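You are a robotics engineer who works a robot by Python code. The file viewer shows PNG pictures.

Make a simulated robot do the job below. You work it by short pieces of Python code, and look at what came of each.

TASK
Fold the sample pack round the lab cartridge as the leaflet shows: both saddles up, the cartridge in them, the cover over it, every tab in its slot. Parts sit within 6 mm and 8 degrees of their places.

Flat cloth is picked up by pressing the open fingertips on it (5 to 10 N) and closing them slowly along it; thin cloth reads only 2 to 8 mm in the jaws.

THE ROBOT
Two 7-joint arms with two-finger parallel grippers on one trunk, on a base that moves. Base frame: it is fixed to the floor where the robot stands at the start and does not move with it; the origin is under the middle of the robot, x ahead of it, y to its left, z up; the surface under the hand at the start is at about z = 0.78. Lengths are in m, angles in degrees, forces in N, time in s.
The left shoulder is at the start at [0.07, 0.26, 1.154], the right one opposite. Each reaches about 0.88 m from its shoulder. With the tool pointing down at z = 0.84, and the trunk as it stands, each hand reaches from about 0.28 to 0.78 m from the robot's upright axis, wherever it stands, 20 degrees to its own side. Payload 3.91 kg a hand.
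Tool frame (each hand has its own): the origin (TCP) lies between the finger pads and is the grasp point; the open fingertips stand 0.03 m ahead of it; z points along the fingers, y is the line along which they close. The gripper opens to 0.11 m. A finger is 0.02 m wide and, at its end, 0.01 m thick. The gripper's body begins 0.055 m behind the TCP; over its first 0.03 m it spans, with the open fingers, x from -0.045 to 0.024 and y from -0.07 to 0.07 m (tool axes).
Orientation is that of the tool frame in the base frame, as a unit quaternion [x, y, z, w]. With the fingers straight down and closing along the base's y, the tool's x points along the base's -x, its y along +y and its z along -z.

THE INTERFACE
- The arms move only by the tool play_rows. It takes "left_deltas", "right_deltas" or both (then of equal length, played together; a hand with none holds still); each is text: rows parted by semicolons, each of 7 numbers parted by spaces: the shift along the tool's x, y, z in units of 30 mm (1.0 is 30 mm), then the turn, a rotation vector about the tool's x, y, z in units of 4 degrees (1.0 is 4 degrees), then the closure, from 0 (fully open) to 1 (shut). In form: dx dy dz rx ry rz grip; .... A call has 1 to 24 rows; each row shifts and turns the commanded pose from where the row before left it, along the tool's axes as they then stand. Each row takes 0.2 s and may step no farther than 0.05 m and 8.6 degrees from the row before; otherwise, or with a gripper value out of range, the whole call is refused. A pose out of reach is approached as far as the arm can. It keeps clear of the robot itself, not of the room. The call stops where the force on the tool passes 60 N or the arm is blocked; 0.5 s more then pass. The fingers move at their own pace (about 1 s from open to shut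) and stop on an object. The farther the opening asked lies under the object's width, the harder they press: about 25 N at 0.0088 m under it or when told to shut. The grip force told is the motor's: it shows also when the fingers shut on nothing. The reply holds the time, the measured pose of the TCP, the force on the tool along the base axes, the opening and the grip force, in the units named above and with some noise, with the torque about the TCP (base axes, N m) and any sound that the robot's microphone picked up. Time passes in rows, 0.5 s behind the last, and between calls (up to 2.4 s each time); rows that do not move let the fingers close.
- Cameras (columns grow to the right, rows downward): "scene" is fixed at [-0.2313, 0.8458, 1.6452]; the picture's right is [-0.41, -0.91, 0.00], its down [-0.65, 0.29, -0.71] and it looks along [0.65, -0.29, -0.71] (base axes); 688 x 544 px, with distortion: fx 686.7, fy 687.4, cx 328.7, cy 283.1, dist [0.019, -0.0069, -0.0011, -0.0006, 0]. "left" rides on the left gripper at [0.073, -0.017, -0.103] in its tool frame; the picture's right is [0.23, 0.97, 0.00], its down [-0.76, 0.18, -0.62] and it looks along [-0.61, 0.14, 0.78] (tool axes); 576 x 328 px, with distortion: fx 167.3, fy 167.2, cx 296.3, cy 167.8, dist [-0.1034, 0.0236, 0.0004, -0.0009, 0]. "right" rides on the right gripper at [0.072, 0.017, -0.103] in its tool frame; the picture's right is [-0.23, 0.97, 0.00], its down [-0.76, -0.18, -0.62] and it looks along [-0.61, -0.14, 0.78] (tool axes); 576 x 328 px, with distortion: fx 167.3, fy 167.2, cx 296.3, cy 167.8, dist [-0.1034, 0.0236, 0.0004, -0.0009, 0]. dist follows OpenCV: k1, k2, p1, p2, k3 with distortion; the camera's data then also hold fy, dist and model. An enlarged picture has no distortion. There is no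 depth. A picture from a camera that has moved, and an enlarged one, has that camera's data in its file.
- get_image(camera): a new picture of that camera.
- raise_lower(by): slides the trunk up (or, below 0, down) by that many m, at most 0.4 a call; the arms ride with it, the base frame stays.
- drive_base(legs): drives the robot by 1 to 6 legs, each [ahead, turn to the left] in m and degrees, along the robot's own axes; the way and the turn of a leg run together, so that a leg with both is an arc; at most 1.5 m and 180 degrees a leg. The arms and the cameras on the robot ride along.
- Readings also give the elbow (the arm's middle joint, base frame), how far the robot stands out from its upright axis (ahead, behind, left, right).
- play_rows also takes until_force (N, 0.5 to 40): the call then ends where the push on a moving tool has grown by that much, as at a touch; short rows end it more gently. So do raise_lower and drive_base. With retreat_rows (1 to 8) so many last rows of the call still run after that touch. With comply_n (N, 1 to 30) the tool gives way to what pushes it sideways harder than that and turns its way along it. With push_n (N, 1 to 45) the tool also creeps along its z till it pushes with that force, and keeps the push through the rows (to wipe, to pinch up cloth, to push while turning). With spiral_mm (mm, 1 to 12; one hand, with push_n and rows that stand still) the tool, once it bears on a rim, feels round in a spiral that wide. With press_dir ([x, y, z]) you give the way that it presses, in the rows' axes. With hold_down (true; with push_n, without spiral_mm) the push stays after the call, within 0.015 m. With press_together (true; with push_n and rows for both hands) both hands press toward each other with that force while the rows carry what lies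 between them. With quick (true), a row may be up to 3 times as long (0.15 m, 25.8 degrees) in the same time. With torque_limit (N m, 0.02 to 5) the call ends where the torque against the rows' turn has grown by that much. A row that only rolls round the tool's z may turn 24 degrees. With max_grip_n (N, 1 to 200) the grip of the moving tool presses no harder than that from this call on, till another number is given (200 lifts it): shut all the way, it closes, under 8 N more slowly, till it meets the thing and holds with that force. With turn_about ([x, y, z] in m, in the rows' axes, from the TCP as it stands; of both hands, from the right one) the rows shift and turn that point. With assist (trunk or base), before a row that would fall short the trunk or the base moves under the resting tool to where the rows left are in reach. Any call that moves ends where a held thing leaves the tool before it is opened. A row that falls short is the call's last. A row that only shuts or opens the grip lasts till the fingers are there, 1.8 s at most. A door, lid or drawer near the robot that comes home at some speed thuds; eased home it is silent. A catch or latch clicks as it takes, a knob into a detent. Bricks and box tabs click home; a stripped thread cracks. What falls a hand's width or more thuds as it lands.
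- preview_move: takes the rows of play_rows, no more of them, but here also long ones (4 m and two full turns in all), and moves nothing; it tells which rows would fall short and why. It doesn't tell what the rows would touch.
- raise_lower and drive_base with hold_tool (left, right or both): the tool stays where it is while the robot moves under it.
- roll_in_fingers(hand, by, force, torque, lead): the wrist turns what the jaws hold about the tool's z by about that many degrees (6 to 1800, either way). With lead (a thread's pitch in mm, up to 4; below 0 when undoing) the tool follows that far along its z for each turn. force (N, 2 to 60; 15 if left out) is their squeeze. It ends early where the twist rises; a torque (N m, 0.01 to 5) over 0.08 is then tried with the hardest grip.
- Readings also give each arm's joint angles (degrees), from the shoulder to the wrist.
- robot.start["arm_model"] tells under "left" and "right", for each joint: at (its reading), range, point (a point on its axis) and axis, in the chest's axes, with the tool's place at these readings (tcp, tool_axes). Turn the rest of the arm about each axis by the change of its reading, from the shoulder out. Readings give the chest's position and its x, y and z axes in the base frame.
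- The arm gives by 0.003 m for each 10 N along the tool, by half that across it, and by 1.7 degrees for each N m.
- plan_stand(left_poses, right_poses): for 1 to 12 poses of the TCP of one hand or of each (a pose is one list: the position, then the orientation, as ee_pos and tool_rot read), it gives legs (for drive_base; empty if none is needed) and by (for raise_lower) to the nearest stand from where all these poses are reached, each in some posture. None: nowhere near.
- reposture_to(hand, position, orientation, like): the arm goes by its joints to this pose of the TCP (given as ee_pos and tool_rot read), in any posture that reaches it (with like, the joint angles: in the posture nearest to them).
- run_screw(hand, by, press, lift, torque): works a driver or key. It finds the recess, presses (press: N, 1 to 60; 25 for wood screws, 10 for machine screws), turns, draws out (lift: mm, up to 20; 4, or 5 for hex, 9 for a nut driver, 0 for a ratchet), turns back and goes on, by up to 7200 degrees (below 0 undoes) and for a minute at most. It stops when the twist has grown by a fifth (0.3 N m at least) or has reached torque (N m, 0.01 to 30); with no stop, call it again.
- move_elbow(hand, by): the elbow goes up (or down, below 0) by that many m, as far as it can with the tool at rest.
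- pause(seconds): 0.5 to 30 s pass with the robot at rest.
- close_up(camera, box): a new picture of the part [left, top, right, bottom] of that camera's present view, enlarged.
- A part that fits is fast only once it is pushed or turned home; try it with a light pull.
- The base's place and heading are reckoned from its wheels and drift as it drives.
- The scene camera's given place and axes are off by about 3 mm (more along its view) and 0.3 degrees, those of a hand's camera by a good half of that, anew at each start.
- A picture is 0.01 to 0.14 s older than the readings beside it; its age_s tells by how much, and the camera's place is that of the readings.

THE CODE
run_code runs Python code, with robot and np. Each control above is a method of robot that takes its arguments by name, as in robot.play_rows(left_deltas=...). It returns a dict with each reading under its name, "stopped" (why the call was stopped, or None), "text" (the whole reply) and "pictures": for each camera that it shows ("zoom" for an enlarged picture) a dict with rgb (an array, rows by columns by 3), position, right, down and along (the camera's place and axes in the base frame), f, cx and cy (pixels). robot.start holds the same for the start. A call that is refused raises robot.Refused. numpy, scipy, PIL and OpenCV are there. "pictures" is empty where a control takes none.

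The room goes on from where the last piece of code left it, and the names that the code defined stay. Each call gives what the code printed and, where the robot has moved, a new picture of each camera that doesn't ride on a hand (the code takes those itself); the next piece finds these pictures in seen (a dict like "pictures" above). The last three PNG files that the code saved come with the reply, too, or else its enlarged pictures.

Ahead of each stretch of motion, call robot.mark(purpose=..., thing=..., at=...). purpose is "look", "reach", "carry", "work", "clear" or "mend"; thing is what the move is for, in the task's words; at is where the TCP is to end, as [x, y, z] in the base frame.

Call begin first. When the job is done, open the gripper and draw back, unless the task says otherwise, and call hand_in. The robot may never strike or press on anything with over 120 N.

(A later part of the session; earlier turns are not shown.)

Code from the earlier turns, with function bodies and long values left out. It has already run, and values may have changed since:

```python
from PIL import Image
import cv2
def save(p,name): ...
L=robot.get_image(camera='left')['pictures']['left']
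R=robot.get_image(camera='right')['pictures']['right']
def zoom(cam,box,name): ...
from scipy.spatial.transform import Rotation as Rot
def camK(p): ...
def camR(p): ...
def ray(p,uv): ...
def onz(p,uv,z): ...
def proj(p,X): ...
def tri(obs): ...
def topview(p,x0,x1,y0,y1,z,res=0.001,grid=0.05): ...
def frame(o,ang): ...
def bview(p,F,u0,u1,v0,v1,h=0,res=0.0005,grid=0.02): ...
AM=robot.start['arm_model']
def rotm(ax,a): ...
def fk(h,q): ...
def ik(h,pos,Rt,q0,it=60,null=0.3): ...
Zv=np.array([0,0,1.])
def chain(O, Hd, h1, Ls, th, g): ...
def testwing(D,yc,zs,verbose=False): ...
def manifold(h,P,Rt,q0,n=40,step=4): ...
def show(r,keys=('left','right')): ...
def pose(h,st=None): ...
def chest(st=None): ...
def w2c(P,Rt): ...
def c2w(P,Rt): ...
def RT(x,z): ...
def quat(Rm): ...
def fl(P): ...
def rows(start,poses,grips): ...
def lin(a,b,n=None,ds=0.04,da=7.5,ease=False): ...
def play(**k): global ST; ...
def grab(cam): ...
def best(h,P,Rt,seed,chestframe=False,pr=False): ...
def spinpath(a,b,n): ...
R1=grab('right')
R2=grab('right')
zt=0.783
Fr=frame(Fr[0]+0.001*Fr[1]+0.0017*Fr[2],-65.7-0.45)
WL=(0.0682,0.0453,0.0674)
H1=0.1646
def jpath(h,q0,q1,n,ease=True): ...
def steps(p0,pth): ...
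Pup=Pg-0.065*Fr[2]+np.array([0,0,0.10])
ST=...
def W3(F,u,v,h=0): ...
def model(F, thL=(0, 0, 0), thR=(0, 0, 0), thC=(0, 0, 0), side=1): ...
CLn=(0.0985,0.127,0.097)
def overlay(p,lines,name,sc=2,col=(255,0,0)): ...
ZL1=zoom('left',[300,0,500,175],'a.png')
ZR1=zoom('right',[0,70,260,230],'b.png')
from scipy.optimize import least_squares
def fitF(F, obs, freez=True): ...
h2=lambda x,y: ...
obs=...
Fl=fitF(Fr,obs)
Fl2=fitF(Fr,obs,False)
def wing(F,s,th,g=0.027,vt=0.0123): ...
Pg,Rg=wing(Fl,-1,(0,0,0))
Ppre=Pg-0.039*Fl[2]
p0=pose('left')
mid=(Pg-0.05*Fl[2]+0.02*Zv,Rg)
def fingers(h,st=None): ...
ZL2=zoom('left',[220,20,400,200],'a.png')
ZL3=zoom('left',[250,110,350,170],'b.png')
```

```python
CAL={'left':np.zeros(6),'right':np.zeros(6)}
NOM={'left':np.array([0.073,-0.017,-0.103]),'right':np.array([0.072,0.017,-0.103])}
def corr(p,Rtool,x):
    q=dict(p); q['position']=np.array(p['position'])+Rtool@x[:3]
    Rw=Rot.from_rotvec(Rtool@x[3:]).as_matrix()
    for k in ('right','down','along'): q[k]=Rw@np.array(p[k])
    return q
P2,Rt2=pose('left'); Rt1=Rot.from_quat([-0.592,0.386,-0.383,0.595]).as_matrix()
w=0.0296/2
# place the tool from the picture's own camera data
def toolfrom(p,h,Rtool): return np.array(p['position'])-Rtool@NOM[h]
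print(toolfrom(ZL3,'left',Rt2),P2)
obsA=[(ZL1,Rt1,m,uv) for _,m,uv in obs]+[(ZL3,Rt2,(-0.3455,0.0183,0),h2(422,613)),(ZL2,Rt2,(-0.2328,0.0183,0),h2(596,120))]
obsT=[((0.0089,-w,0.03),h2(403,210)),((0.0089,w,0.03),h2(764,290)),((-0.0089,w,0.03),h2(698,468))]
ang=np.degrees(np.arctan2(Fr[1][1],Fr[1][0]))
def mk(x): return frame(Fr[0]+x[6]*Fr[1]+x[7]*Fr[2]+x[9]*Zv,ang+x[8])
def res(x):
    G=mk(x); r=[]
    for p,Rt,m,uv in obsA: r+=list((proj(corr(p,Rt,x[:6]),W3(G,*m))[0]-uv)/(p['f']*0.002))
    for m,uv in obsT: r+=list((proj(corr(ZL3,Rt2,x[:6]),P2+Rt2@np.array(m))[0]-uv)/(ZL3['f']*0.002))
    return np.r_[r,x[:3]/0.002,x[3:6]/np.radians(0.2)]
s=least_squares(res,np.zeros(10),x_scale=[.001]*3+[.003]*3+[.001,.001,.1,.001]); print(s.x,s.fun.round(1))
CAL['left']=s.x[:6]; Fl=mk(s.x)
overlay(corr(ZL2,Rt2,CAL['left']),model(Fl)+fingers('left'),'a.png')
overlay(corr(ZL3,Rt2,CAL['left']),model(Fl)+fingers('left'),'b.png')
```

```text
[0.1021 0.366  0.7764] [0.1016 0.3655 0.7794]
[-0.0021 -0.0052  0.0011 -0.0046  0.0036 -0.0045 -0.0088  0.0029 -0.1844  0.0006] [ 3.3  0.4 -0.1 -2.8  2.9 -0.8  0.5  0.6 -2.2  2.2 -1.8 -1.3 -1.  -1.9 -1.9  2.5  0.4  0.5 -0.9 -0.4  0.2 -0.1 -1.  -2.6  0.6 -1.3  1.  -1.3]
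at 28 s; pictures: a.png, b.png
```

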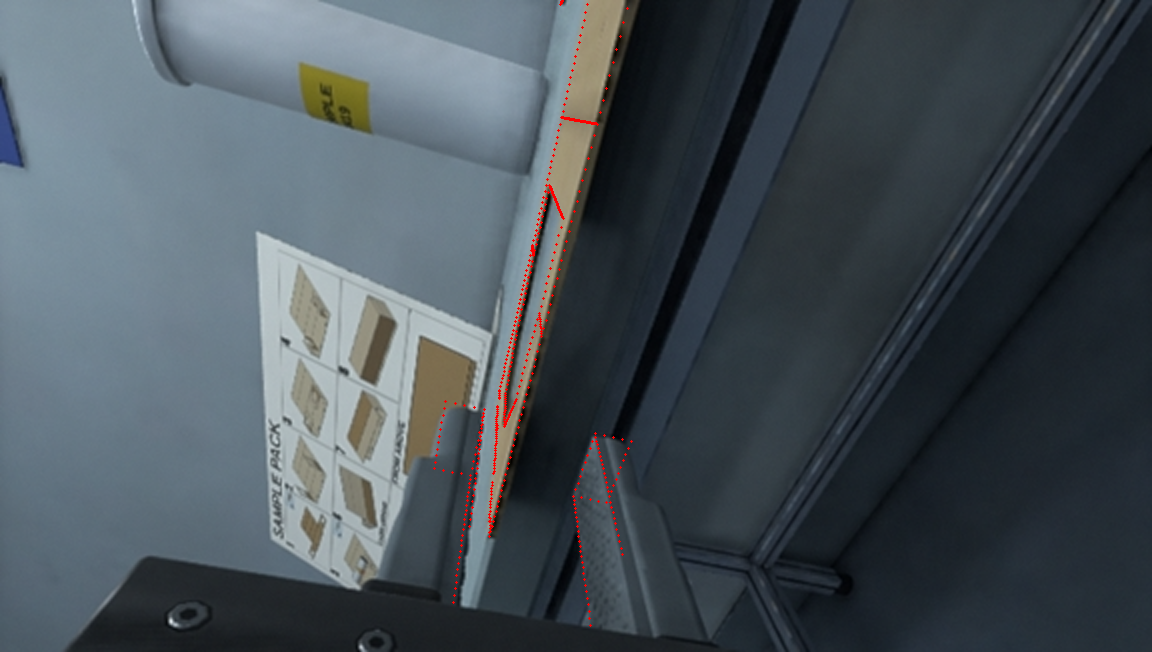

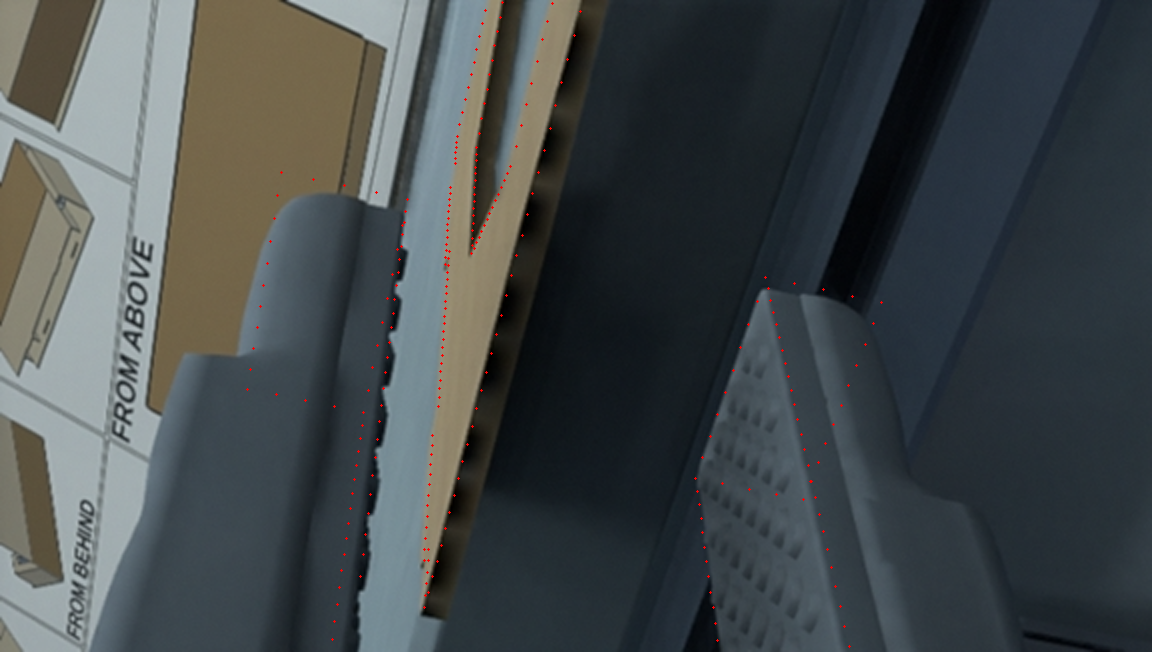

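```python
r=robot.get_image(camera='left'); print(r.keys()); print(r['text'])
for i in range(6):
    p=grab('left'); print(p['position'],p['right'],p['down'],p['along'],p['age_s'])
print(ZL2['position'],ZL3['position'],ZL3['right'],ZL3['along'])
print(P2+Rt2@NOM['left'], Rt2@np.array([0.23,0.97,0]), Rt2@np.array([-0.61,0.14,0.78]))
print(robot.preview_move(left_deltas='0 0 0 0 0 0 0.73'))
```

```text
dict_keys(['stopped', 'text', 'taken', 'pictures'])
taken
[0.037  0.258  0.7945] [ 0.0921 -0.2155 -0.9721] [-0.8746  0.4492 -0.1825] [ 0.476   0.8671 -0.1471] 0.021
[0.037  0.258  0.7945] [ 0.0921 -0.2155 -0.9721] [-0.8746  0.4492 -0.1825] [ 0.476   0.8671 -0.1471] 0.021
[0.037  0.258  0.7945] [ 0.0921 -0.2155 -0.9721] [-0.8746  0.4492 -0.1825] [ 0.476   0.8671 -0.1471] 0.021
[0.037  0.258  0.7945] [ 0.0921 -0.2155 -0.9721] [-0.8746  0.4492 -0.1825] [ 0.476   0.8671 -0.1471] 0.021
[0.037  0.258  0.7945] [ 0.0921 -0.2155 -0.9721] [-0.8746  0.4492 -0.1825] [ 0.476   0.8671 -0.1471] 0.021
[0.037  0.258  0.7945] [ 0.0921 -0.2155 -0.9721] [-0.8746  0.4492 -0.1825] [ 0.476   0.8671 -0.1471] 0.021
[0.037  0.258  0.7945] [0.037  0.258  0.7945] [ 0.0921 -0.2155 -0.9721] [ 0.476   0.8671 -0.1471]
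[0.0365 0.2575 0.7975] [ 0.0924 -0.2206 -0.9678] [ 0.4698  0.8702 -0.1488]
{'stopped': None, 'text': 'every row is in reach', 'every row is in reach': '', 'pictures': {}}
at 28 s; pictures: scene
```

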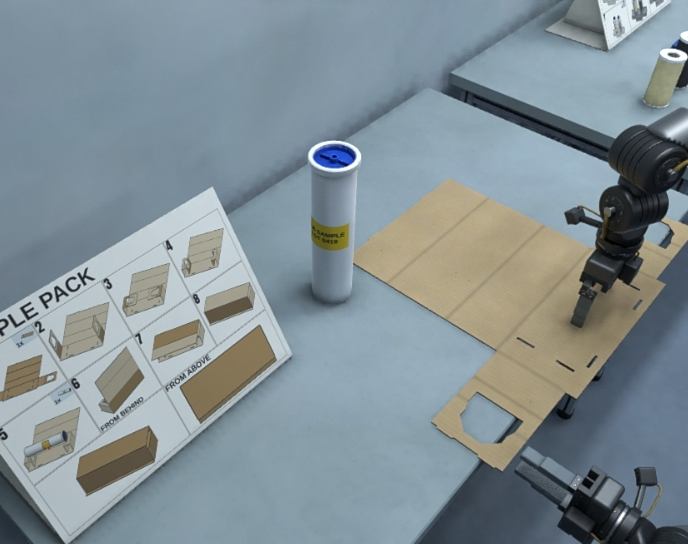

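```python
MNT={}
for h,p in (('left',L),('right',R)):
    Rt=Rot.from_matrix(np.array(AM[h]['tool_axes']).T).as_matrix(); Pt=np.array(AM[h]['tcp'])+[0,0,1.154]
    MNT[h]=(Rt.T@(p['position']-Pt),Rt.T@Rot.from_matrix(camR(p).T).as_matrix()); print(h,MNT[h])
def tpose(h,p=None):
    p=p or grab(h); Rt=Rot.from_matrix(camR(p).T).as_matrix()@MNT[h][1].T
    return np.array(p['position'])-Rt@MNT[h][0],Rt
def diff(a,b): return (a[0]-b[0]).round(4),np.degrees(Rot.from_matrix(a[1]@b[1].T).as_rotvec()).round(2)
print(diff(tpose('left'),pose('left')),diff(tpose('left'),(Ppre,Rg)))
print(diff(tpose('left',ZL1),(np.array([0.0768, 0.344, 0.8815]),Rt1)),diff(tpose('left',ZL1),(np.array([0.0774,0.3453,0.8815]),Rt1)),Pup)
print(diff(tpose('right'),pose('right')))
print(diff(tpose('right',R1),(np.array([0.6153, 0.0487, 0.8533]),Rot.from_quat([0.931, 0.365, 0.0, -0.001]).as_matrix())))
print(diff(tpose('right',R2),(np.array([0.616, 0.0482, 0.8131]),Rot.from_quat([0.929, 0.37, 0.001, 0.003]).as_matrix())))
```

```text
left (array([ 0.0713, -0.0152, -0.1028]), array([[ 0.2274, -0.7621, -0.6062],
       [ 0.9738,  0.1778,  0.1418],
       [-0.0003, -0.6226,  0.7826]]))
right (array([ 0.0731,  0.0173, -0.1029]), array([[-0.2268, -0.7608, -0.6081],
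       [ 0.9739, -0.1768, -0.142 ],
       [ 0.0005, -0.6244,  0.7811]]))
(array([ 0.0013, -0.0012, -0.0007]), array([ 0.18, -0.1 , -0.14])) (array([ 0.0018, -0.0013,  0.0005]), array([-0.4, -0.1, -0.1]))
(array([0.0014, 0.    , 0.0013]), array([-0.05,  0.04,  0.06])) (array([ 0.0008, -0.0013,  0.0013]), array([-0.05,  0.04,  0.06])) [0.0774 0.3453 0.8815]
(array([-0.0012,  0.0006,  0.0008]), array([-0.04, -0.2 , -0.05]))
(array([-0.0007,  0.0004,  0.0012]), array([ 0.03, -0.21, -0.13]))
(array([-0.0015,  0.001 ,  0.0009]), array([ 0.22, -0.14, -0.12]))
at 28 s; pictures: none, as the robot has not moved
```

```python
CUR={'left':(P2,tpose('left')[1])}
LOG=[]
def go(h,poses,grips,**k):
    r=play(**{h+'_deltas':rows(CUR[h],poses,grips)},**k)
    CUR[h]=poses[-1]
    p=grab(h); LOG.append((h,pose(h),p['position'],camR(p)))
    show(r,[h]); print('reading-cmd',diff(pose(h),CUR[h]),'cam-cmd',diff(tpose(h,p),CUR[h]))
    return r
Pg,Rg=wing(Fl,-1,(0,0,0)); print(Pg)
robot.mark(purpose='reach',thing='left saddle',at=fl(Pg))
pth=[(Pg-0.025*Fl[2],Rg),(Pg-0.009*Fl[2],Rg),(Pg,Rg),(Pg,Rg)]
go('left',pth,[0.8,0.85,0.85,1.0])
ZL4=zoom('left',[220,20,400,200],'a.png'); overlay(corr(ZL4,Rg,CAL['left']),model(Fl)+fingers('left'),'a.png')
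ZR4=zoom('right',[0,70,260,230],'b.png')
```

```text
[0.1368 0.3812 0.7821]
t 29.7 stopped None base [-0.174, -0.0762, 24.1] chest [-0.1748, -0.0774, 1.3246]
left pos [0.1365, 0.3835, 0.781] rot [-0.589, 0.389, -0.387, 0.593] F [0.4, 0.1, 1.5] T [-0.04, -0.01, 0.01] w 0.0025 gf 25.0 q [-6.7, 18.5, -34.5, 71.7, 38.7, 21.2, 119.7]
right_still pressing with 15
left joints allow a turn about the tool's z of [320.0, -100.0]
reading-cmd (array([-0.0003,  0.0023, -0.0011]), array([ 0.36, -0.04, -0.24])) cam-cmd (array([ 0.001 , -0.0007, -0.0003]), array([ 0.23, -0.01, -0.04]))
at 30 s; pictures: scene, a.png, b.png
```

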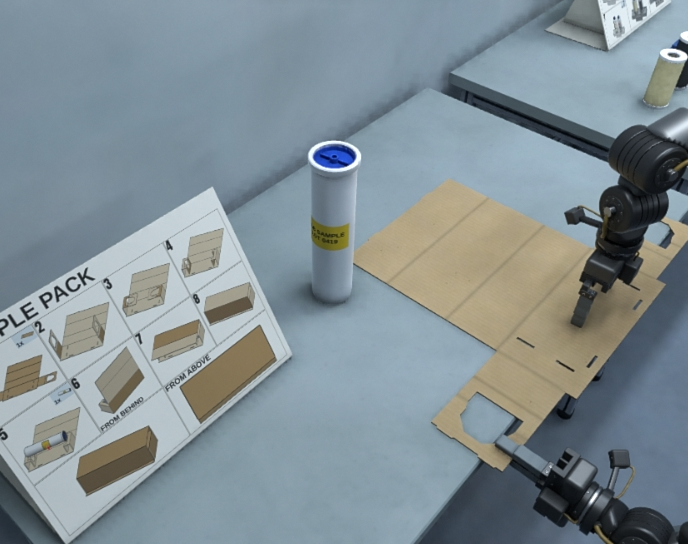

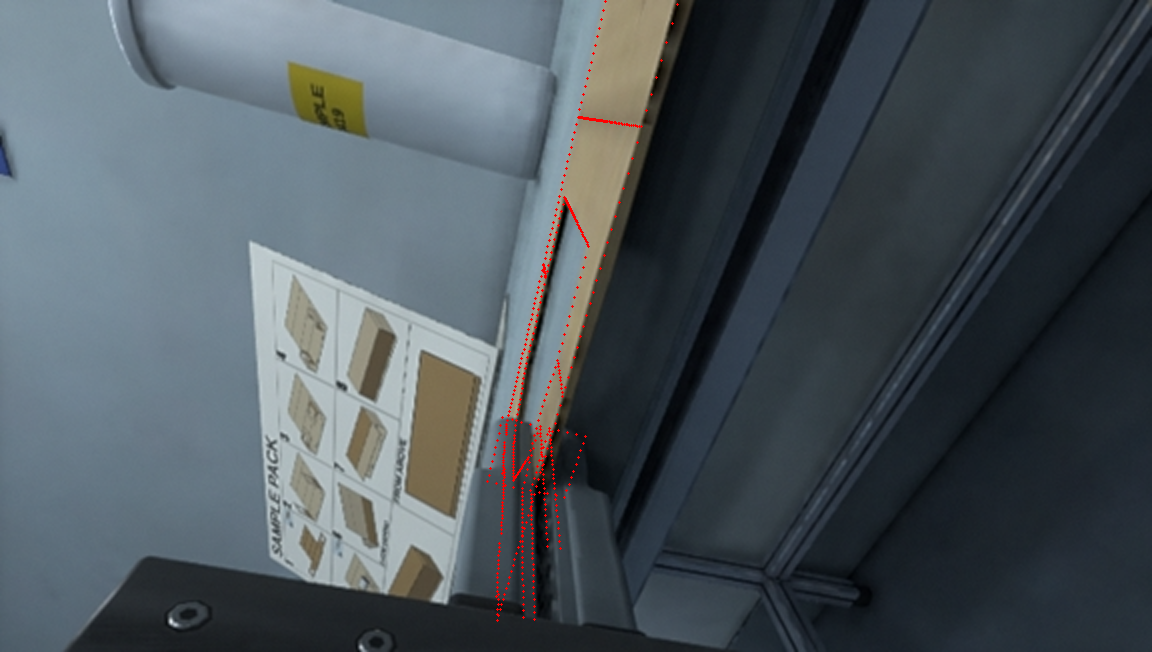

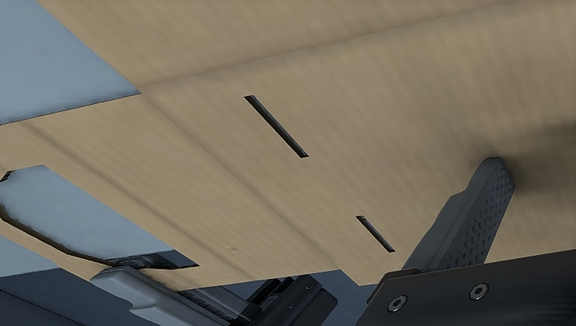

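```python
robot.mark(purpose='work',thing='left saddle',at=fl(wing(Fl,-1,(90,90,90))[0]))
ths=[(t*1.15,t,t*0.85) for t in np.r_[1,3,np.linspace(5.5,54,20)]]
pth=[wing(Fl,-1,t) for t in ths]; print(steps(CUR['left'],pth))
go('left',pth+[pth[-1]]*2,1.0); show(ST,['right'])
th=ths[-1]; print(th)
ZL4=zoom('left',[150,0,450,200],'a.png'); overlay(corr(ZL4,pth[-1][1],CAL['left']),model(Fl,thL=th),'a.png')
R4=grab('right'); overlay(R4,model(Fr,thL=th),'b.png')
```

```text
(np.float64(0.01139479524042697), np.float64(7.6578947368421595))
t 34.7 stopped None base [-0.174, -0.0762, 24.1] chest [-0.1748, -0.0773, 1.3249]
left pos [0.1972, 0.2404, 0.8918] rot [0.287, 0.646, 0.526, 0.473] F [2.3, 1.1, 2.3] T [0.01, 0.03, 0.28] w 0.0025 gf 25.3 q [4.9, 17.1, -69.1, 93.3, 67.8, -6.0, -57.9]
left_mean force [1.55, 1.65, 2.27]
right_mean force [1.32, 0.74, 15.7]
right_still pressing with 15
left joints allow a turn about the tool's z of [120.0, -250.0]
reading-cmd (array([-0.0015,  0.0004,  0.0004]), array([ 0.01, -0.04,  0.42])) cam-cmd (array([-0.0007,  0.0014, -0.0033]), array([0.1 , 0.01, 0.41]))
t 34.7 stopped None base [-0.174, -0.0762, 24.1] chest [-0.1748, -0.0773, 1.3249]
right pos [0.3306, 0.0879, 0.8139] rot [0.973, 0.232, 0.002, -0.001] F [2.2, 0.2, 15.8] T [-0.05, -0.08, 0.06] w 0.1098 gf 0.1 q [71.4, 0.0, -112.7, 61.1, -61.5, -5.9, -29.4]
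left_mean force [1.55, 1.65, 2.27]
right_mean force [1.32, 0.74, 15.7]
right_still pressing with 15
left joints allow a turn about the tool's z of [120.0, -250.0]
(np.float64(62.099999999999994), np.float64(54.0), np.float64(45.9))
at 35 s; pictures: scene, a.png, b.png
```

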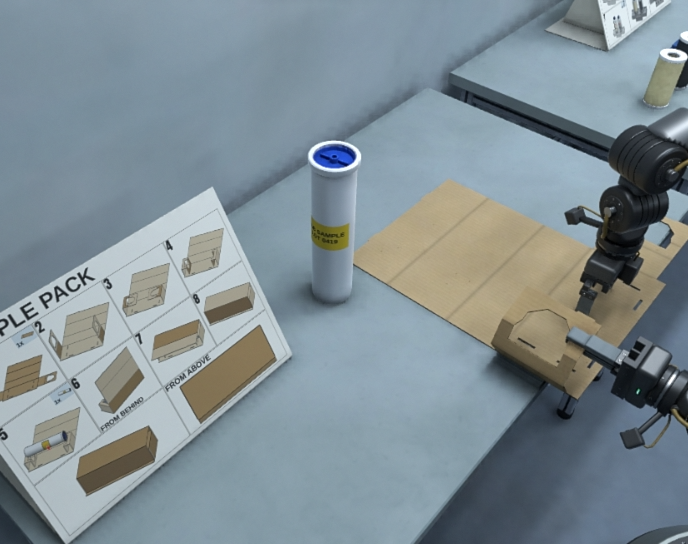

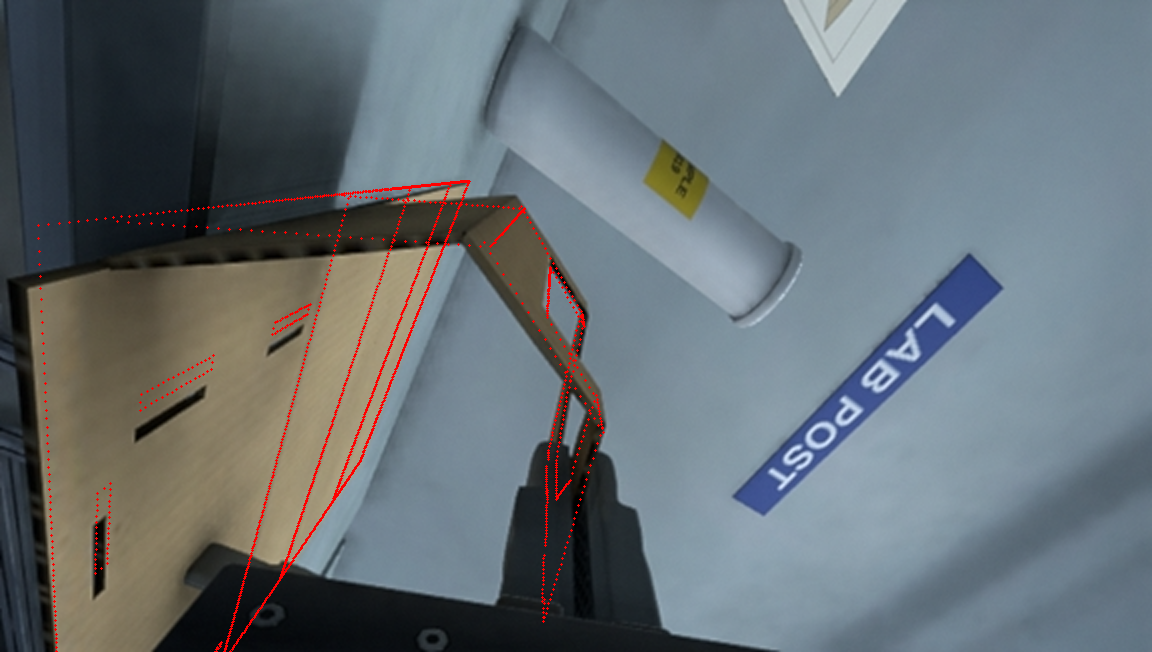

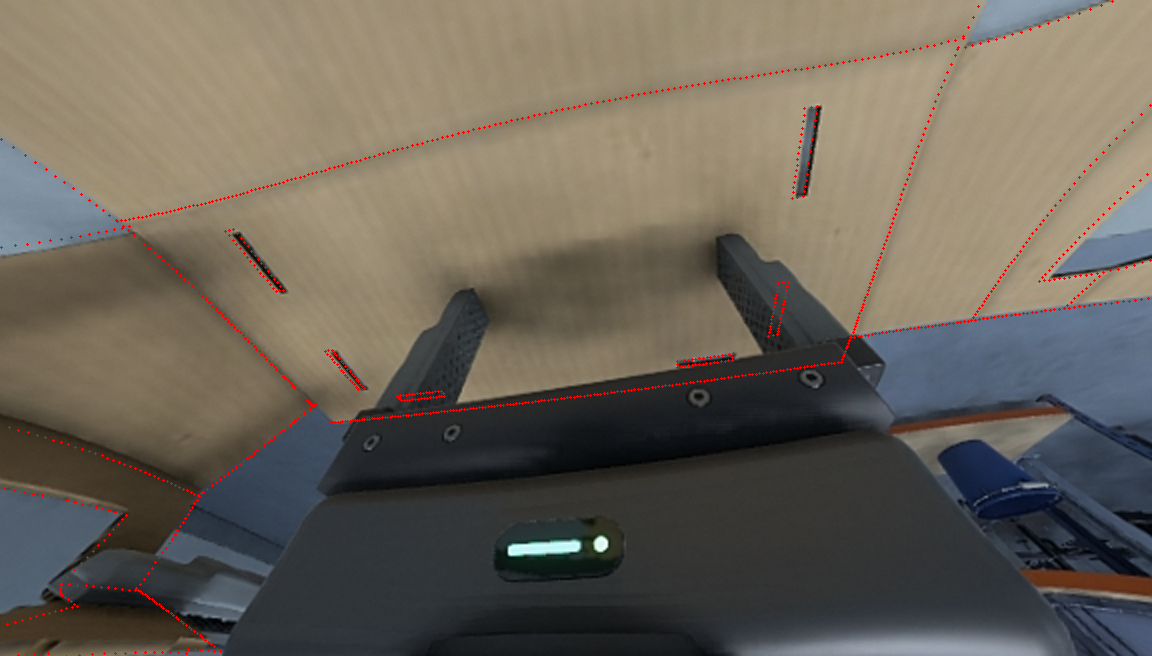

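```python
MNT={h:(NOM[h],MNT[h][1]) for h in MNT}
for h,ps,cp,cr in LOG: print(diff(tpose(h,dict(position=cp,right=cr[0],down=cr[1],along=cr[2])),ps))
ZL5=zoom('left',[130,50,300,200],'a.png')
Image.fromarray(cv2.resize(ZL5['rgb'],None,fx=2,fy=2,interpolation=cv2.INTER_CUBIC)).save('a.png')
def cc(p,h): return corr(p,tpose(h,p)[1],CAL[h])
Image.fromarray(bview(ZL5,frame(np.r_[Fr[0][:2],0.782],ang),-0.19,-0.05,-0.01,0.15,res=0.0002,grid=0.01)).save('b.png')
```

```text
(array([ 0.0008, -0.0013, -0.001 ]), array([-0.13,  0.03,  0.2 ]))
(array([ 0.0014,  0.0001, -0.0014]), array([ 0.09,  0.05, -0.01]))
at 35 s; pictures: a.png, b.png
```

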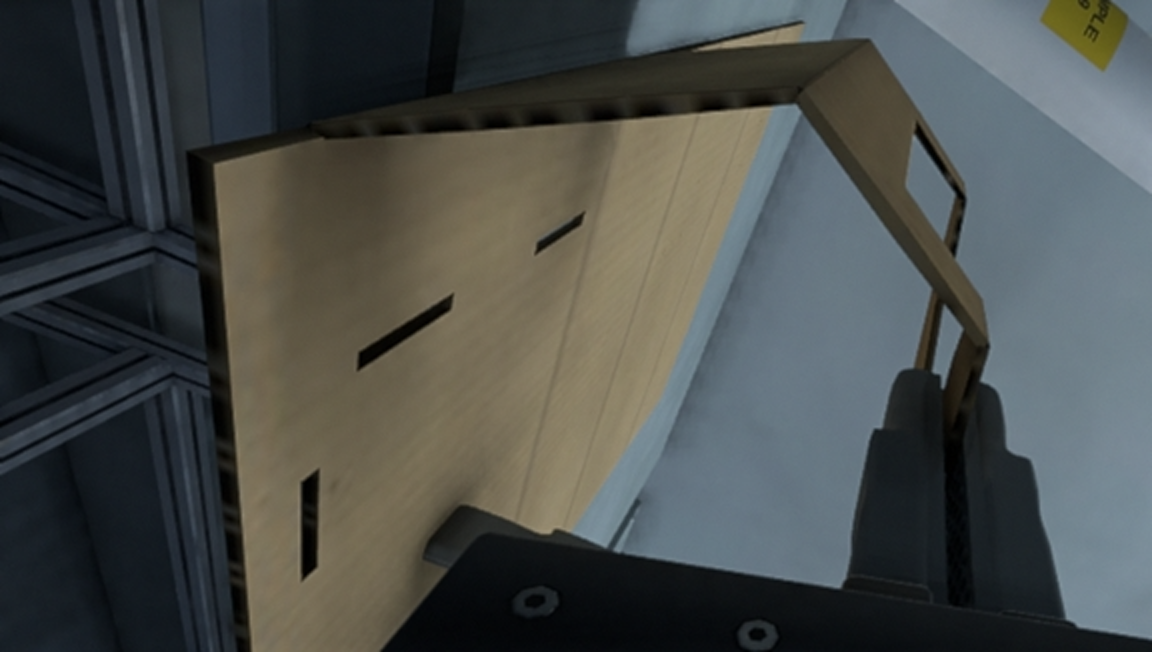

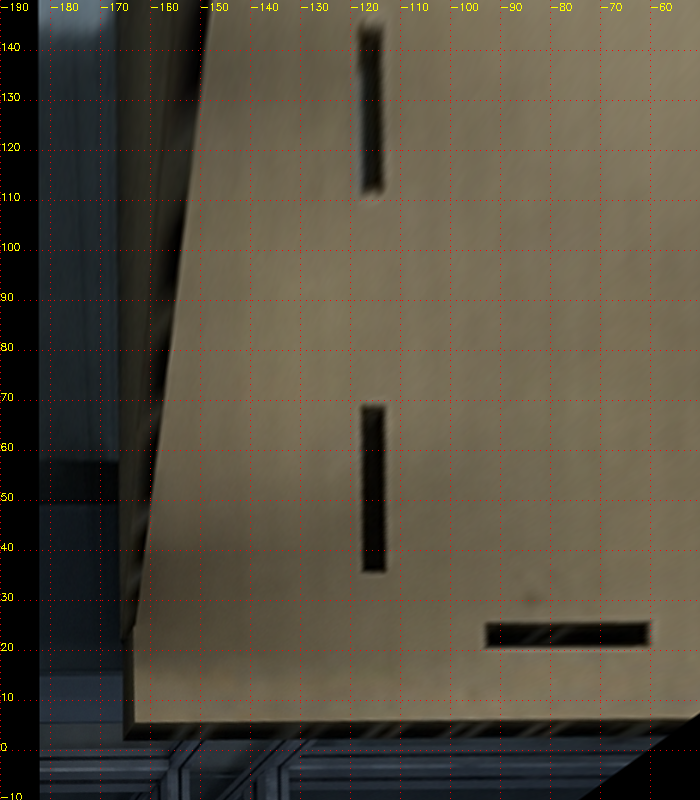

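```python
OBS=[(p,m,uv) for p,_,m,uv in obsA]
OBS+=[(ZL5,(-H1,0,0),h2(215,163)),(ZL5,(-0.1176,0.0276,0),h2(357,371)),(ZL5,(-0.1222,0.0276,0),h2(360,352)),(ZL5,(-0.1222,0.0592,0),h2(454,293)),(ZL5,(-0.1176,0.0592,0),h2(452,309)),
(ZL5,(-0.1176,0.0987,0),h2(535,255)),(ZL5,(-0.1222,0.1303,0),h2(585,211)),(ZL5,(-0.0995,0.0183,0),h2(319,469)),(ZL5,(-0.0692,0.0138,0),h2(302,580)),(ZL5,(-H1,0.465,0),h2(803,24))]
def res(x,wf=1,pw=1):
    G=mk(x); r=[]
    for p,m,uv in OBS:
        X=W3(G,*m); d=np.linalg.norm(X-p['position'])
        r+=list((proj(corr(p,tpose('left',p)[1],x[:6]),X)[0]-uv)/(p['f']*(0.002+0.0005/d)))
    Pt,Rt=tpose('left',ZL3)
    for m,uv in obsT: r+=list(wf*(proj(corr(ZL3,Rt,x[:6]),Pt+Rt@np.array(m))[0]-uv)/(ZL3['f']*0.005))
    return np.r_[r,pw*x[:3]/0.002,pw*x[3:6]/np.radians(0.2)]
for wf,pw in ((0,0.1),(1,0.1),(1,1)):
    s=least_squares(res,np.zeros(10),args=(wf,pw),x_scale=[.001]*3+[.003]*3+[.001,.001,.1,.001]); print(s.x,'\n',s.fun.round(1))
```

```text
[ 0.0039 -0.0033 -0.0352 -0.0041 -0.0032 -0.0016 -0.0043 -0.0344  0.0964 -0.0003] 
 [ 2.1 -0.8  0.  -1.2  1.5  0.3  0.3  1.5 -1.5  0.5 -0.9  0.1 -1.   0.5 -1.4  0.9  1.   0.7  0.1 -0.  -0.4 -0.1 -0.  -0.4 -0.2 -0.  -0.8  0.1 -0.5
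 -0.2  0.4 -1.1  0.2 -0.8 -0.8  0.8  0.  -0.  -0.  -0.  -0.  -0.   0.2 -0.2 -1.8 -0.1 -0.1 -0. ]
[ 0.0033 -0.004  -0.006  -0.0057 -0.002  -0.0034 -0.0043 -0.0056  0.0934 -0.    ] 
 [ 2.4 -1.   0.1 -1.4  2.   0.1  0.5  1.6 -2.   0.7 -1.   0.  -1.1  0.8 -1.2  0.9  1.3  0.3  0.2 -0.1 -0.3 -0.2  0.1 -0.5 -0.1 -0.1 -0.7 -0.  -0.4
 -0.3  0.4 -1.  -0.  -0.5 -1.   0.9  1.2  1.2 -1.8  0.3 -0.9 -0.9  0.2 -0.2 -0.3 -0.2 -0.1 -0.1]
[ 0.003  -0.0034 -0.0048 -0.0039 -0.0011 -0.0008 -0.0045 -0.0043  0.1083  0.0001] 
 [ 2.3 -1.4  0.2 -1.6  2.1 -0.2  0.7  1.7 -1.8  1.  -0.7  0.  -1.2  0.9 -1.8  0.6  0.8 -0.1  0.1 -0.2 -0.4 -0.3  0.2 -0.6 -0.  -0.2 -0.5  0.  -0.2
 -0.2  0.4 -1.1  0.1 -0.6 -0.5  1.3  0.9  1.8 -1.7  0.8 -0.8 -0.2  1.5 -1.7 -2.4 -1.1 -0.3 -0.2]
at 35 s; pictures: none, as the robot has not moved
```

```python
CAL['left']=s.x[:6]; Fl=mk(s.x)
def loc(F,P): d=P-F[0]; return np.array([d@F[1],d@F[2],d[2]])
Tg=tpose('left',ZL4) # present
print('now',loc(Fl,Tg[0]))
g_l=0.027+0.0043-0.0005; vt_l=loc(Fl,Tg[0])[1]
def chainik(Ls,dx,dz,phi=270):
    # hinge 3 at dx outward, dz up from hinge 1
    r2=dx*dx+dz*dz; t2=np.arccos((r2-Ls[0]**2-Ls[1]**2)/(2*Ls[0]*Ls[1]))
    t1=np.arctan2(dz,dx)-np.arctan2(Ls[1]*np.sin(t2),Ls[0]+Ls[1]*np.cos(t2))
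    t1,t2=np.degrees([t1,t2]); return np.array([t1,t2,phi-t1-t2])
thp=chainik(WL,-0.0447,0.0689+0.008); print(thp)
print(diff(wing(Fl,-1,th,g_l,vt_l),Tg))
CUR['left']=(Tg[0],CUR['left'][1])
ths=[np.array(th)+(thp-np.array(th))*t for t in np.linspace(0,1,16)[1:]]
off=CUR['left'][0]-wing(Fl,-1,th,g_l,vt_l)[0]
pth=[(wing(Fl,-1,t,g_l,vt_l)[0]+off*max(0,1-(i+1)/8),wing(Fl,-1,t,g_l,vt_l)[1]) for i,t in enumerate(ths)]
print(steps(CUR['left'],pth),[round((wing(Fl,-1,t,0.0704,0)[0][2]-0.783)*1000) for t in ths])
print(robot.preview_move(left_deltas=rows(CUR['left'],pth+[(pth[-1][0]-0.008*Zv,pth[-1][1])],1))['text'])
```

```text
now [-0.1557  0.0204  0.1073]
[ 90.2045  78.7224 101.0732]
(array([ 0.0034, -0.0076,  0.0017]), array([-0.1 , -0.01, -0.12]))
(np.float64(0.007507198326615869), np.float64(7.20593874989917)) [112, 103, 94, 84, 74, 65, 55, 47, 38, 31, 24, 18, 13, 8, 5]
every row is in reach
at 35 s; pictures: scene
```

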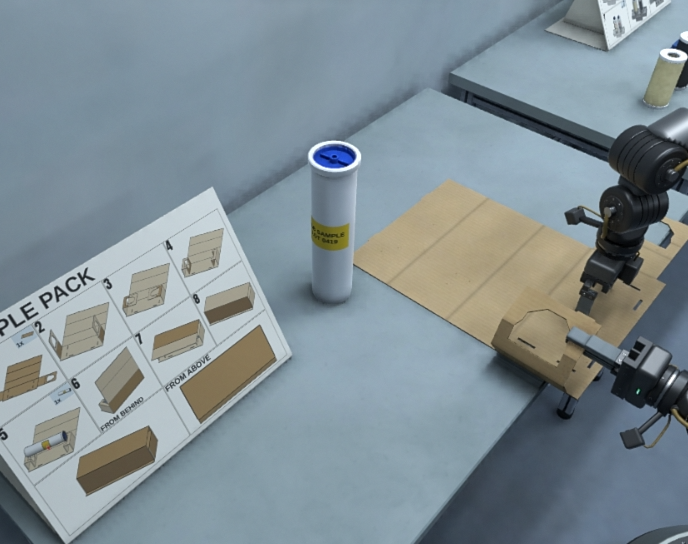

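```python
robot.mark(purpose='work',thing='left saddle',at=fl(pth[-1][0]-0.008*Zv))
go('left',pth+[pth[-1]]*2,1.0); show(ST,['right'])
th=thp
ZL6=zoom('left',[200,60,400,200],'a.png'); overlay(cc(ZL6,'left'),model(Fl,thL=th),'a.png')
ZR6=zoom('right',[70,90,220,220],'b.png'); overlay(ZR6,[],'b.png')
Zs=zoom('scene',[490,290,620,400],'c.png')
```

```text
t 38.1 stopped None base [-0.174, -0.0762, 24.1] chest [-0.1746, -0.0774, 1.3244]
left pos [0.2122, 0.2075, 0.8279] rot [0.693, 0.147, 0.69, -0.149] F [2.5, 1.2, 1.1] T [0.01, 0.02, 0.23] w 0.0025 gf 24.9 q [9.0, 9.2, -77.3, 70.9, 73.5, -4.0, -152.3]
left_mean force [3.0, 0.74, 1.42]
right_mean force [1.02, 0.09, 15.55]
right_still pressing with 15
left joints allow a turn about the tool's z of [20.0, -280.0]
reading-cmd (array([-0.0009, -0.0003,  0.0002]), array([0.11, 0.27, 0.2 ])) cam-cmd (array([-0.0011, -0.0011, -0.0022]), array([ 0.11,  0.35, -0.04]))
t 38.1 stopped None base [-0.174, -0.0762, 24.1] chest [-0.1746, -0.0774, 1.3244]
right pos [0.3305, 0.0878, 0.8138] rot [0.973, 0.232, 0.001, -0.001] F [2.2, 0.4, 15.6] T [-0.03, -0.04, 0.07] w 0.1098 gf 0.0 q [71.5, 0.0, -112.6, 61.2, -61.6, -5.9, -29.3]
left_mean force [3.0, 0.74, 1.42]
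right_mean force [1.02, 0.09, 15.55]
right_still pressing with 15
left joints allow a turn about the tool's z of [20.0, -280.0]
at 38 s; pictures: scene, a.png, b.png, c.png
```

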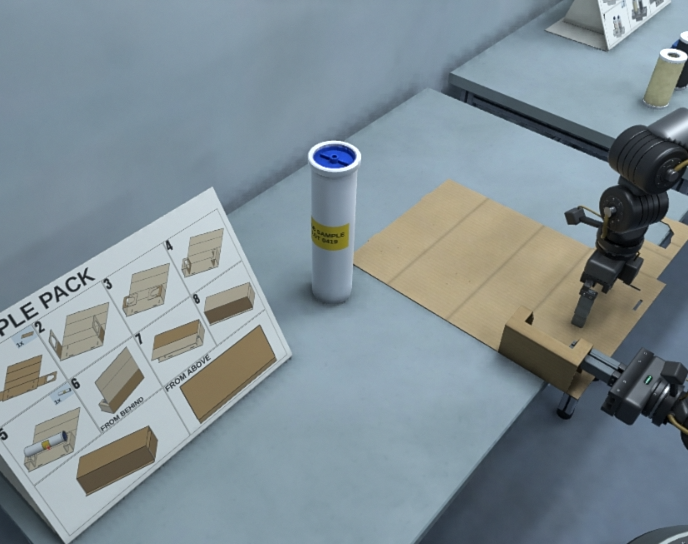

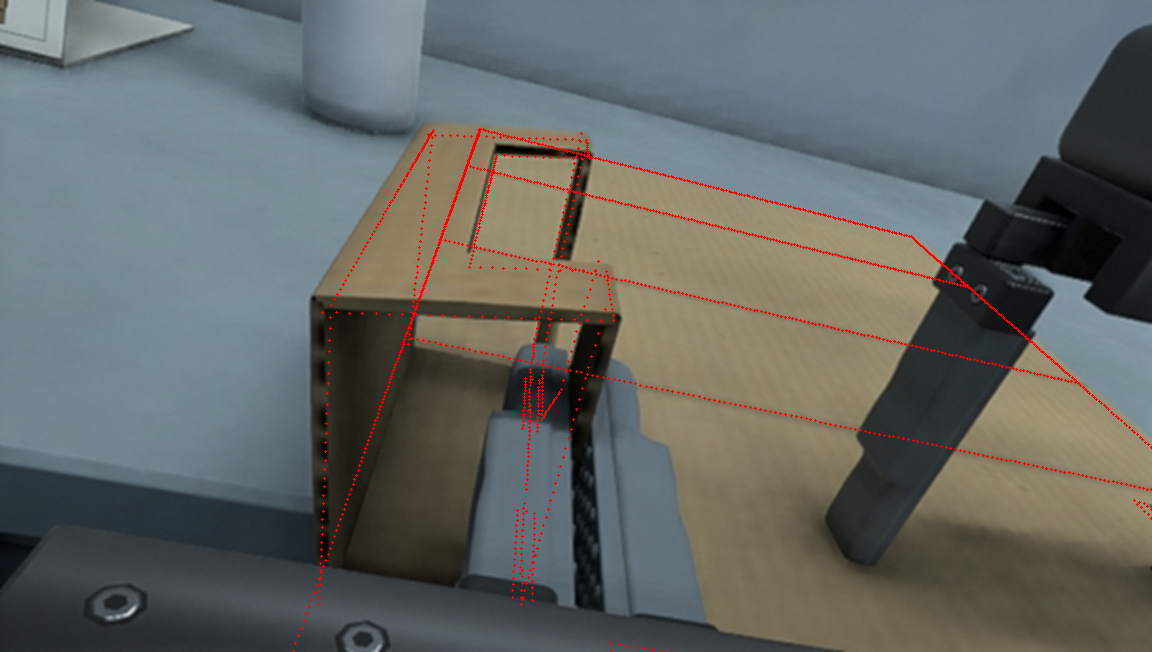

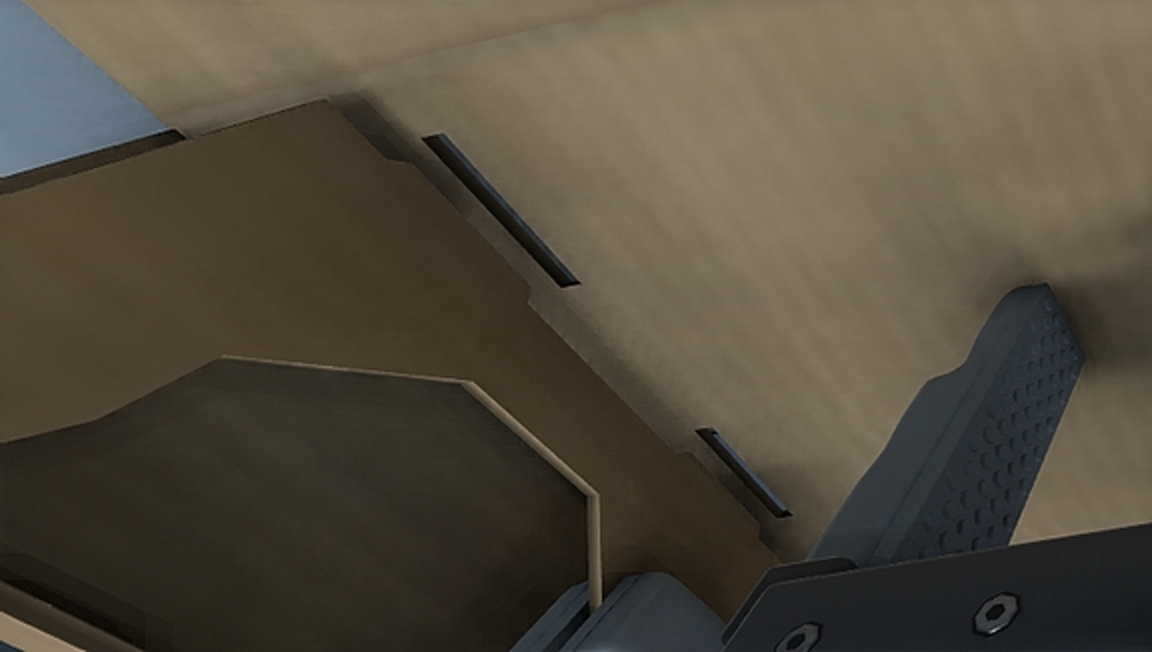

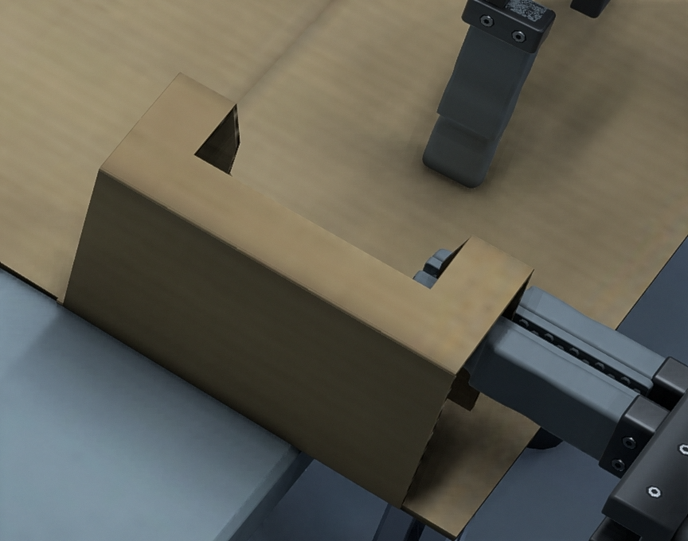

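```python
so=[((-0.1222,0.1303,0),(422,137)),((-0.1176,0.1303,0),(443,133)),((-0.1176,0.0987,0),(580,284)),((-0.1222,0.0987,0),(562,288)),((-0.1222,0.0592,0),(695,430)),((-0.1176,0.0592,0),(712,428)),((-0.1176,0.0276,0),(792,515)),((-0.1222,0.0276,0),(776,518))]
G=fitF(Fr,[(ZR6,m,h2(*uv)) for m,uv in so])
wo=[((67.4,139.7),(328,98)),((67.4,129.4),(385,157)),((70.4,127.4),(412,163)),((70.4,101.7),(531,290)),((67.4,99.7),(528,301)),((67.4,58.3),(677,452)),((70.4,56.3),(692,453)),((70.4,30.6),(759,524)),((67.4,28.6),(757,535)),((29.2,114.5),(220,357)),((49.4,94.3),(468,383)),((49.4,63.7),(589,497))]
def fitwall(p,G,s,wo):
    def res(x):
        r=[]
        for (l,v),uv in wo:
            d=(70.4-l)/1000
            X=W3(G,s*(x[0]-0.0015)+s*d*np.sin(x[2]),v/1000,x[1]+d*np.cos(x[2])); r+=list(proj(p,X)[0]-h2(*uv))
        return r
    o=least_squares(res,[0.12,0.005,0],x_scale=[.001,.001,.01]); print('tab |u|, height over base, lean out',(o.x[:2]*1000).round(1),np.degrees(o.x[2]).round(1),o.fun.round(1))
fitwall(ZR6,G,-1,wo)
G2=fitF(Fr,[(ZR6,m,h2(*uv)) for m,uv in so],False); fitwall(ZR6,G2,-1,wo)
```

```text
du,dv,dang,dz [ 0.0012 -0.0017  0.3621 -0.0013] res [-0.2  0.3  0.2 -0.   0.6  0.1 -0.2 -0.2 -0.5 -0.2 -0.4 -0.5  0.2  0.5  0.3  0.1]
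tab |u|, height over base, lean out [123.7   4.5] 2.0 [-0.9 -0.1  0.1  0.5  0.4 -0.3  0.4 -1.8 -0.4  0.9 -0.9  1.  -0.9 -0.9  0.3 -0.2  0.1  1.4 -1.1  0.1 -0.4 -1.4  3.5 -1. ]
du,dv,dang,dz [ 0.0022 -0.002   0.0144  0.    ] res [-0.5 -0.6  0.1 -0.9  0.7  0.1 -0.2 -0.1 -0.4  0.5 -0.2  0.2  0.3  1.5  0.4  1.1]
tab |u|, height over base, lean out [124.    4.1] 1.3 [-1.1 -1.5 -0.  -0.5  0.3 -1.3  0.4 -2.2 -0.4  0.6 -0.9  1.3 -1.  -0.6  0.1  0.3  0.1  1.9 -1.3 -0.3 -0.3 -1.5  3.7 -0.5]
at 38 s; pictures: none, as the robot has not moved
```

```python
P,Rm=CUR['left']
pth=[(P-0.001*i*Zv+0.0005*min(i,2)*Fl[1],Rm) for i in range(1,10)]
r=go('left',pth,1.0,until_force=4)
ZR6=zoom('right',[110,100,200,210],'b.png'); overlay(ZR6,[],'b.png')
```

```text
t 40.3 stopped stopped in row 9 (left hand): the force on the tool changed by as much as was asked; the commanded pose now lies on the row's line, as far along as the tool got base [-0.174, -0.0762, 24.1] chest [-0.1749, -0.0776, 1.3243]
left pos [0.2131, 0.2062, 0.8228] rot [0.693, 0.149, 0.69, -0.148] F [1.0, -0.3, 1.7] T [-0.03, 0.04, 0.08] w 0.0025 gf 25.0 q [8.9, 8.4, -76.9, 69.1, 73.3, -3.3, -151.2]
right_still pressing with 15
left joints allow a turn about the tool's z of [20.0, -260.0]
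stopped in row 9 (left hand) the force on the tool changed by as much as was asked; the commanded pose now lies on the row's line, as far along as the tool got
reading-cmd (array([-0.0005, -0.0007,  0.0041]), array([-0.13,  0.22,  0.28])) cam-cmd (array([ 0.0006, -0.0007,  0.0022]), array([-0.1 ,  0.23,  0.21]))
at 40 s; pictures: scene, b.png
```

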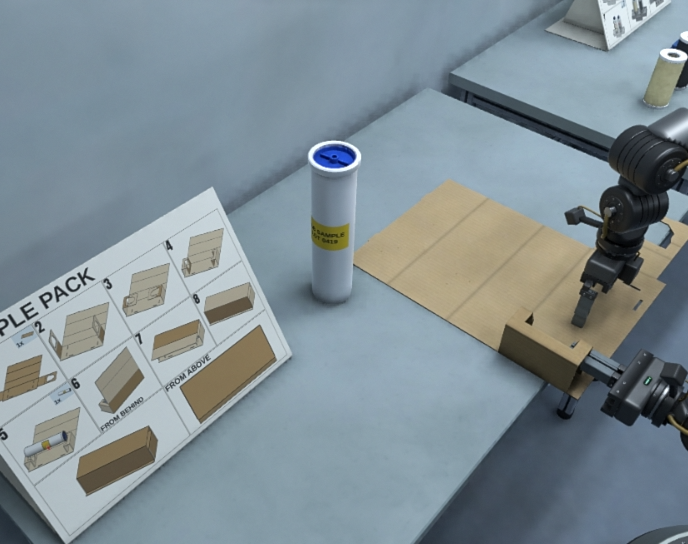

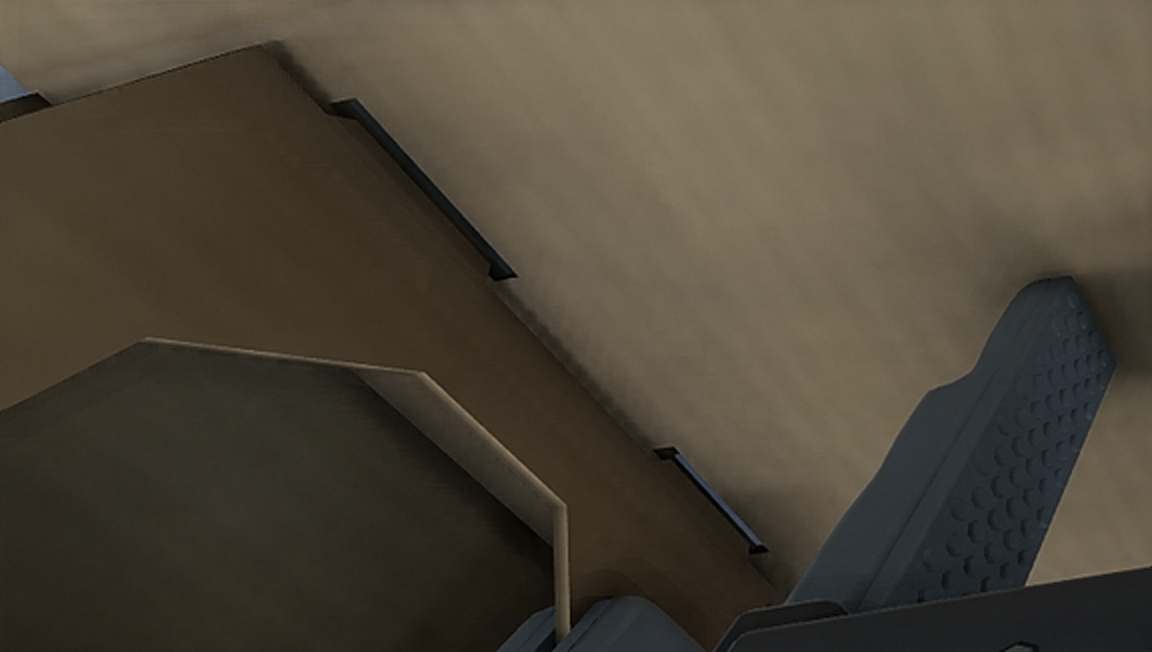

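```python
P,Rm=CUR['left']; P=P+0.0044*Zv; CUR['left']=(P,Rm)
P1=P+0.0018*Fl[1]
pth=[(P+0.0009*Fl[1]+0.0002*Zv,Rm),(P1,Rm)]+[(P1-0.001*i*Zv,Rm) for i in range(1,7)]
r=go('left',pth,1.0,until_force=7); print(r['text'])
ZR6=zoom('right',[110,100,200,210],'b.png'); overlay(ZR6,[],'b.png')
```

```text
t 42.6 stopped stopped in row 8 (left hand): the force on the tool changed by as much as was asked; the commanded pose now lies on the row's line, as far along as the tool got base [-0.174, -0.0762, 24.1] chest [-0.1748, -0.0777, 1.3243]
left pos [0.2138, 0.2041, 0.821] rot [0.693, 0.146, 0.69, -0.15] F [0.9, -1.5, 0.6] T [-0.06, 0.11, 0.06] w 0.0023 gf 25.7 q [8.8, 7.9, -76.7, 68.1, 73.3, -2.9, -151.2]
right_still pressing with 15
left joints allow a turn about the tool's z of [20.0, -260.0]
heard click, click
stopped in row 8 (left hand) the force on the tool changed by as much as was asked; the commanded pose now lies on the row's line, as far along as the tool got
reading-cmd (array([-0.0005, -0.0011,  0.0039]), array([0.27, 0.31, 0.2 ])) cam-cmd (array([-0.0008, -0.0006,  0.0032]), array([0.2 , 0.32, 0.27]))
t: 42.6
left_ee_pos: [0.2138, 0.2041, 0.821]
left_tool_rot: [0.693, 0.146, 0.69, -0.15]
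left_ft_force: [0.9, -1.5, 0.6]
left_ft_torque: [-0.06, 0.11, 0.06]
left_width: 0.0023
left_gripper_force: 25.7
left_joint angles: [8.8, 7.9, -76.7, 68.1, 73.3, -2.9, -151.2]
left_elbow: [-0.1685, 0.2337, 0.9504]
right_ee_pos: [0.3303, 0.0878, 0.8138]
right_tool_rot: [0.973, 0.232, 0.001, -0.001]
right_ft_force: [0.3, 1.1, 15.5]
right_still pressing with: 15
right_ft_torque: [-0.06, -0.06, 0.05]
right_width: 0.1098
right_gripper_force: 0.1
right_joint angles: [71.5, 0.0, -112.6, 61.1, -61.6, -5.9, -29.3]
right_elbow: [0.3082, -0.1169, 1.1929]
left joints allow a turn about the tool's z of: [20.0, -260.0]
trunk travel left (down, up): [-0.834, 0.106]
robot x, y, heading: [-0.174, -0.0762, 24.1]
stands out: [0.627, 0.284, 0.359, 0.326]
chest position: [-0.1748, -0.0777, 1.3243]
chest axes: [[0.912, 0.4102, 0.0011], [-0.4102, 0.912, 0.0], [-0.001, -0.0005, 1.0]]
heard: click, click
stopped in row 8 (left hand): the force on the tool changed by as much as was asked; the commanded pose now lies on the row's line, as far along as the tool got
at 43 s; pictures: scene, b.png
```

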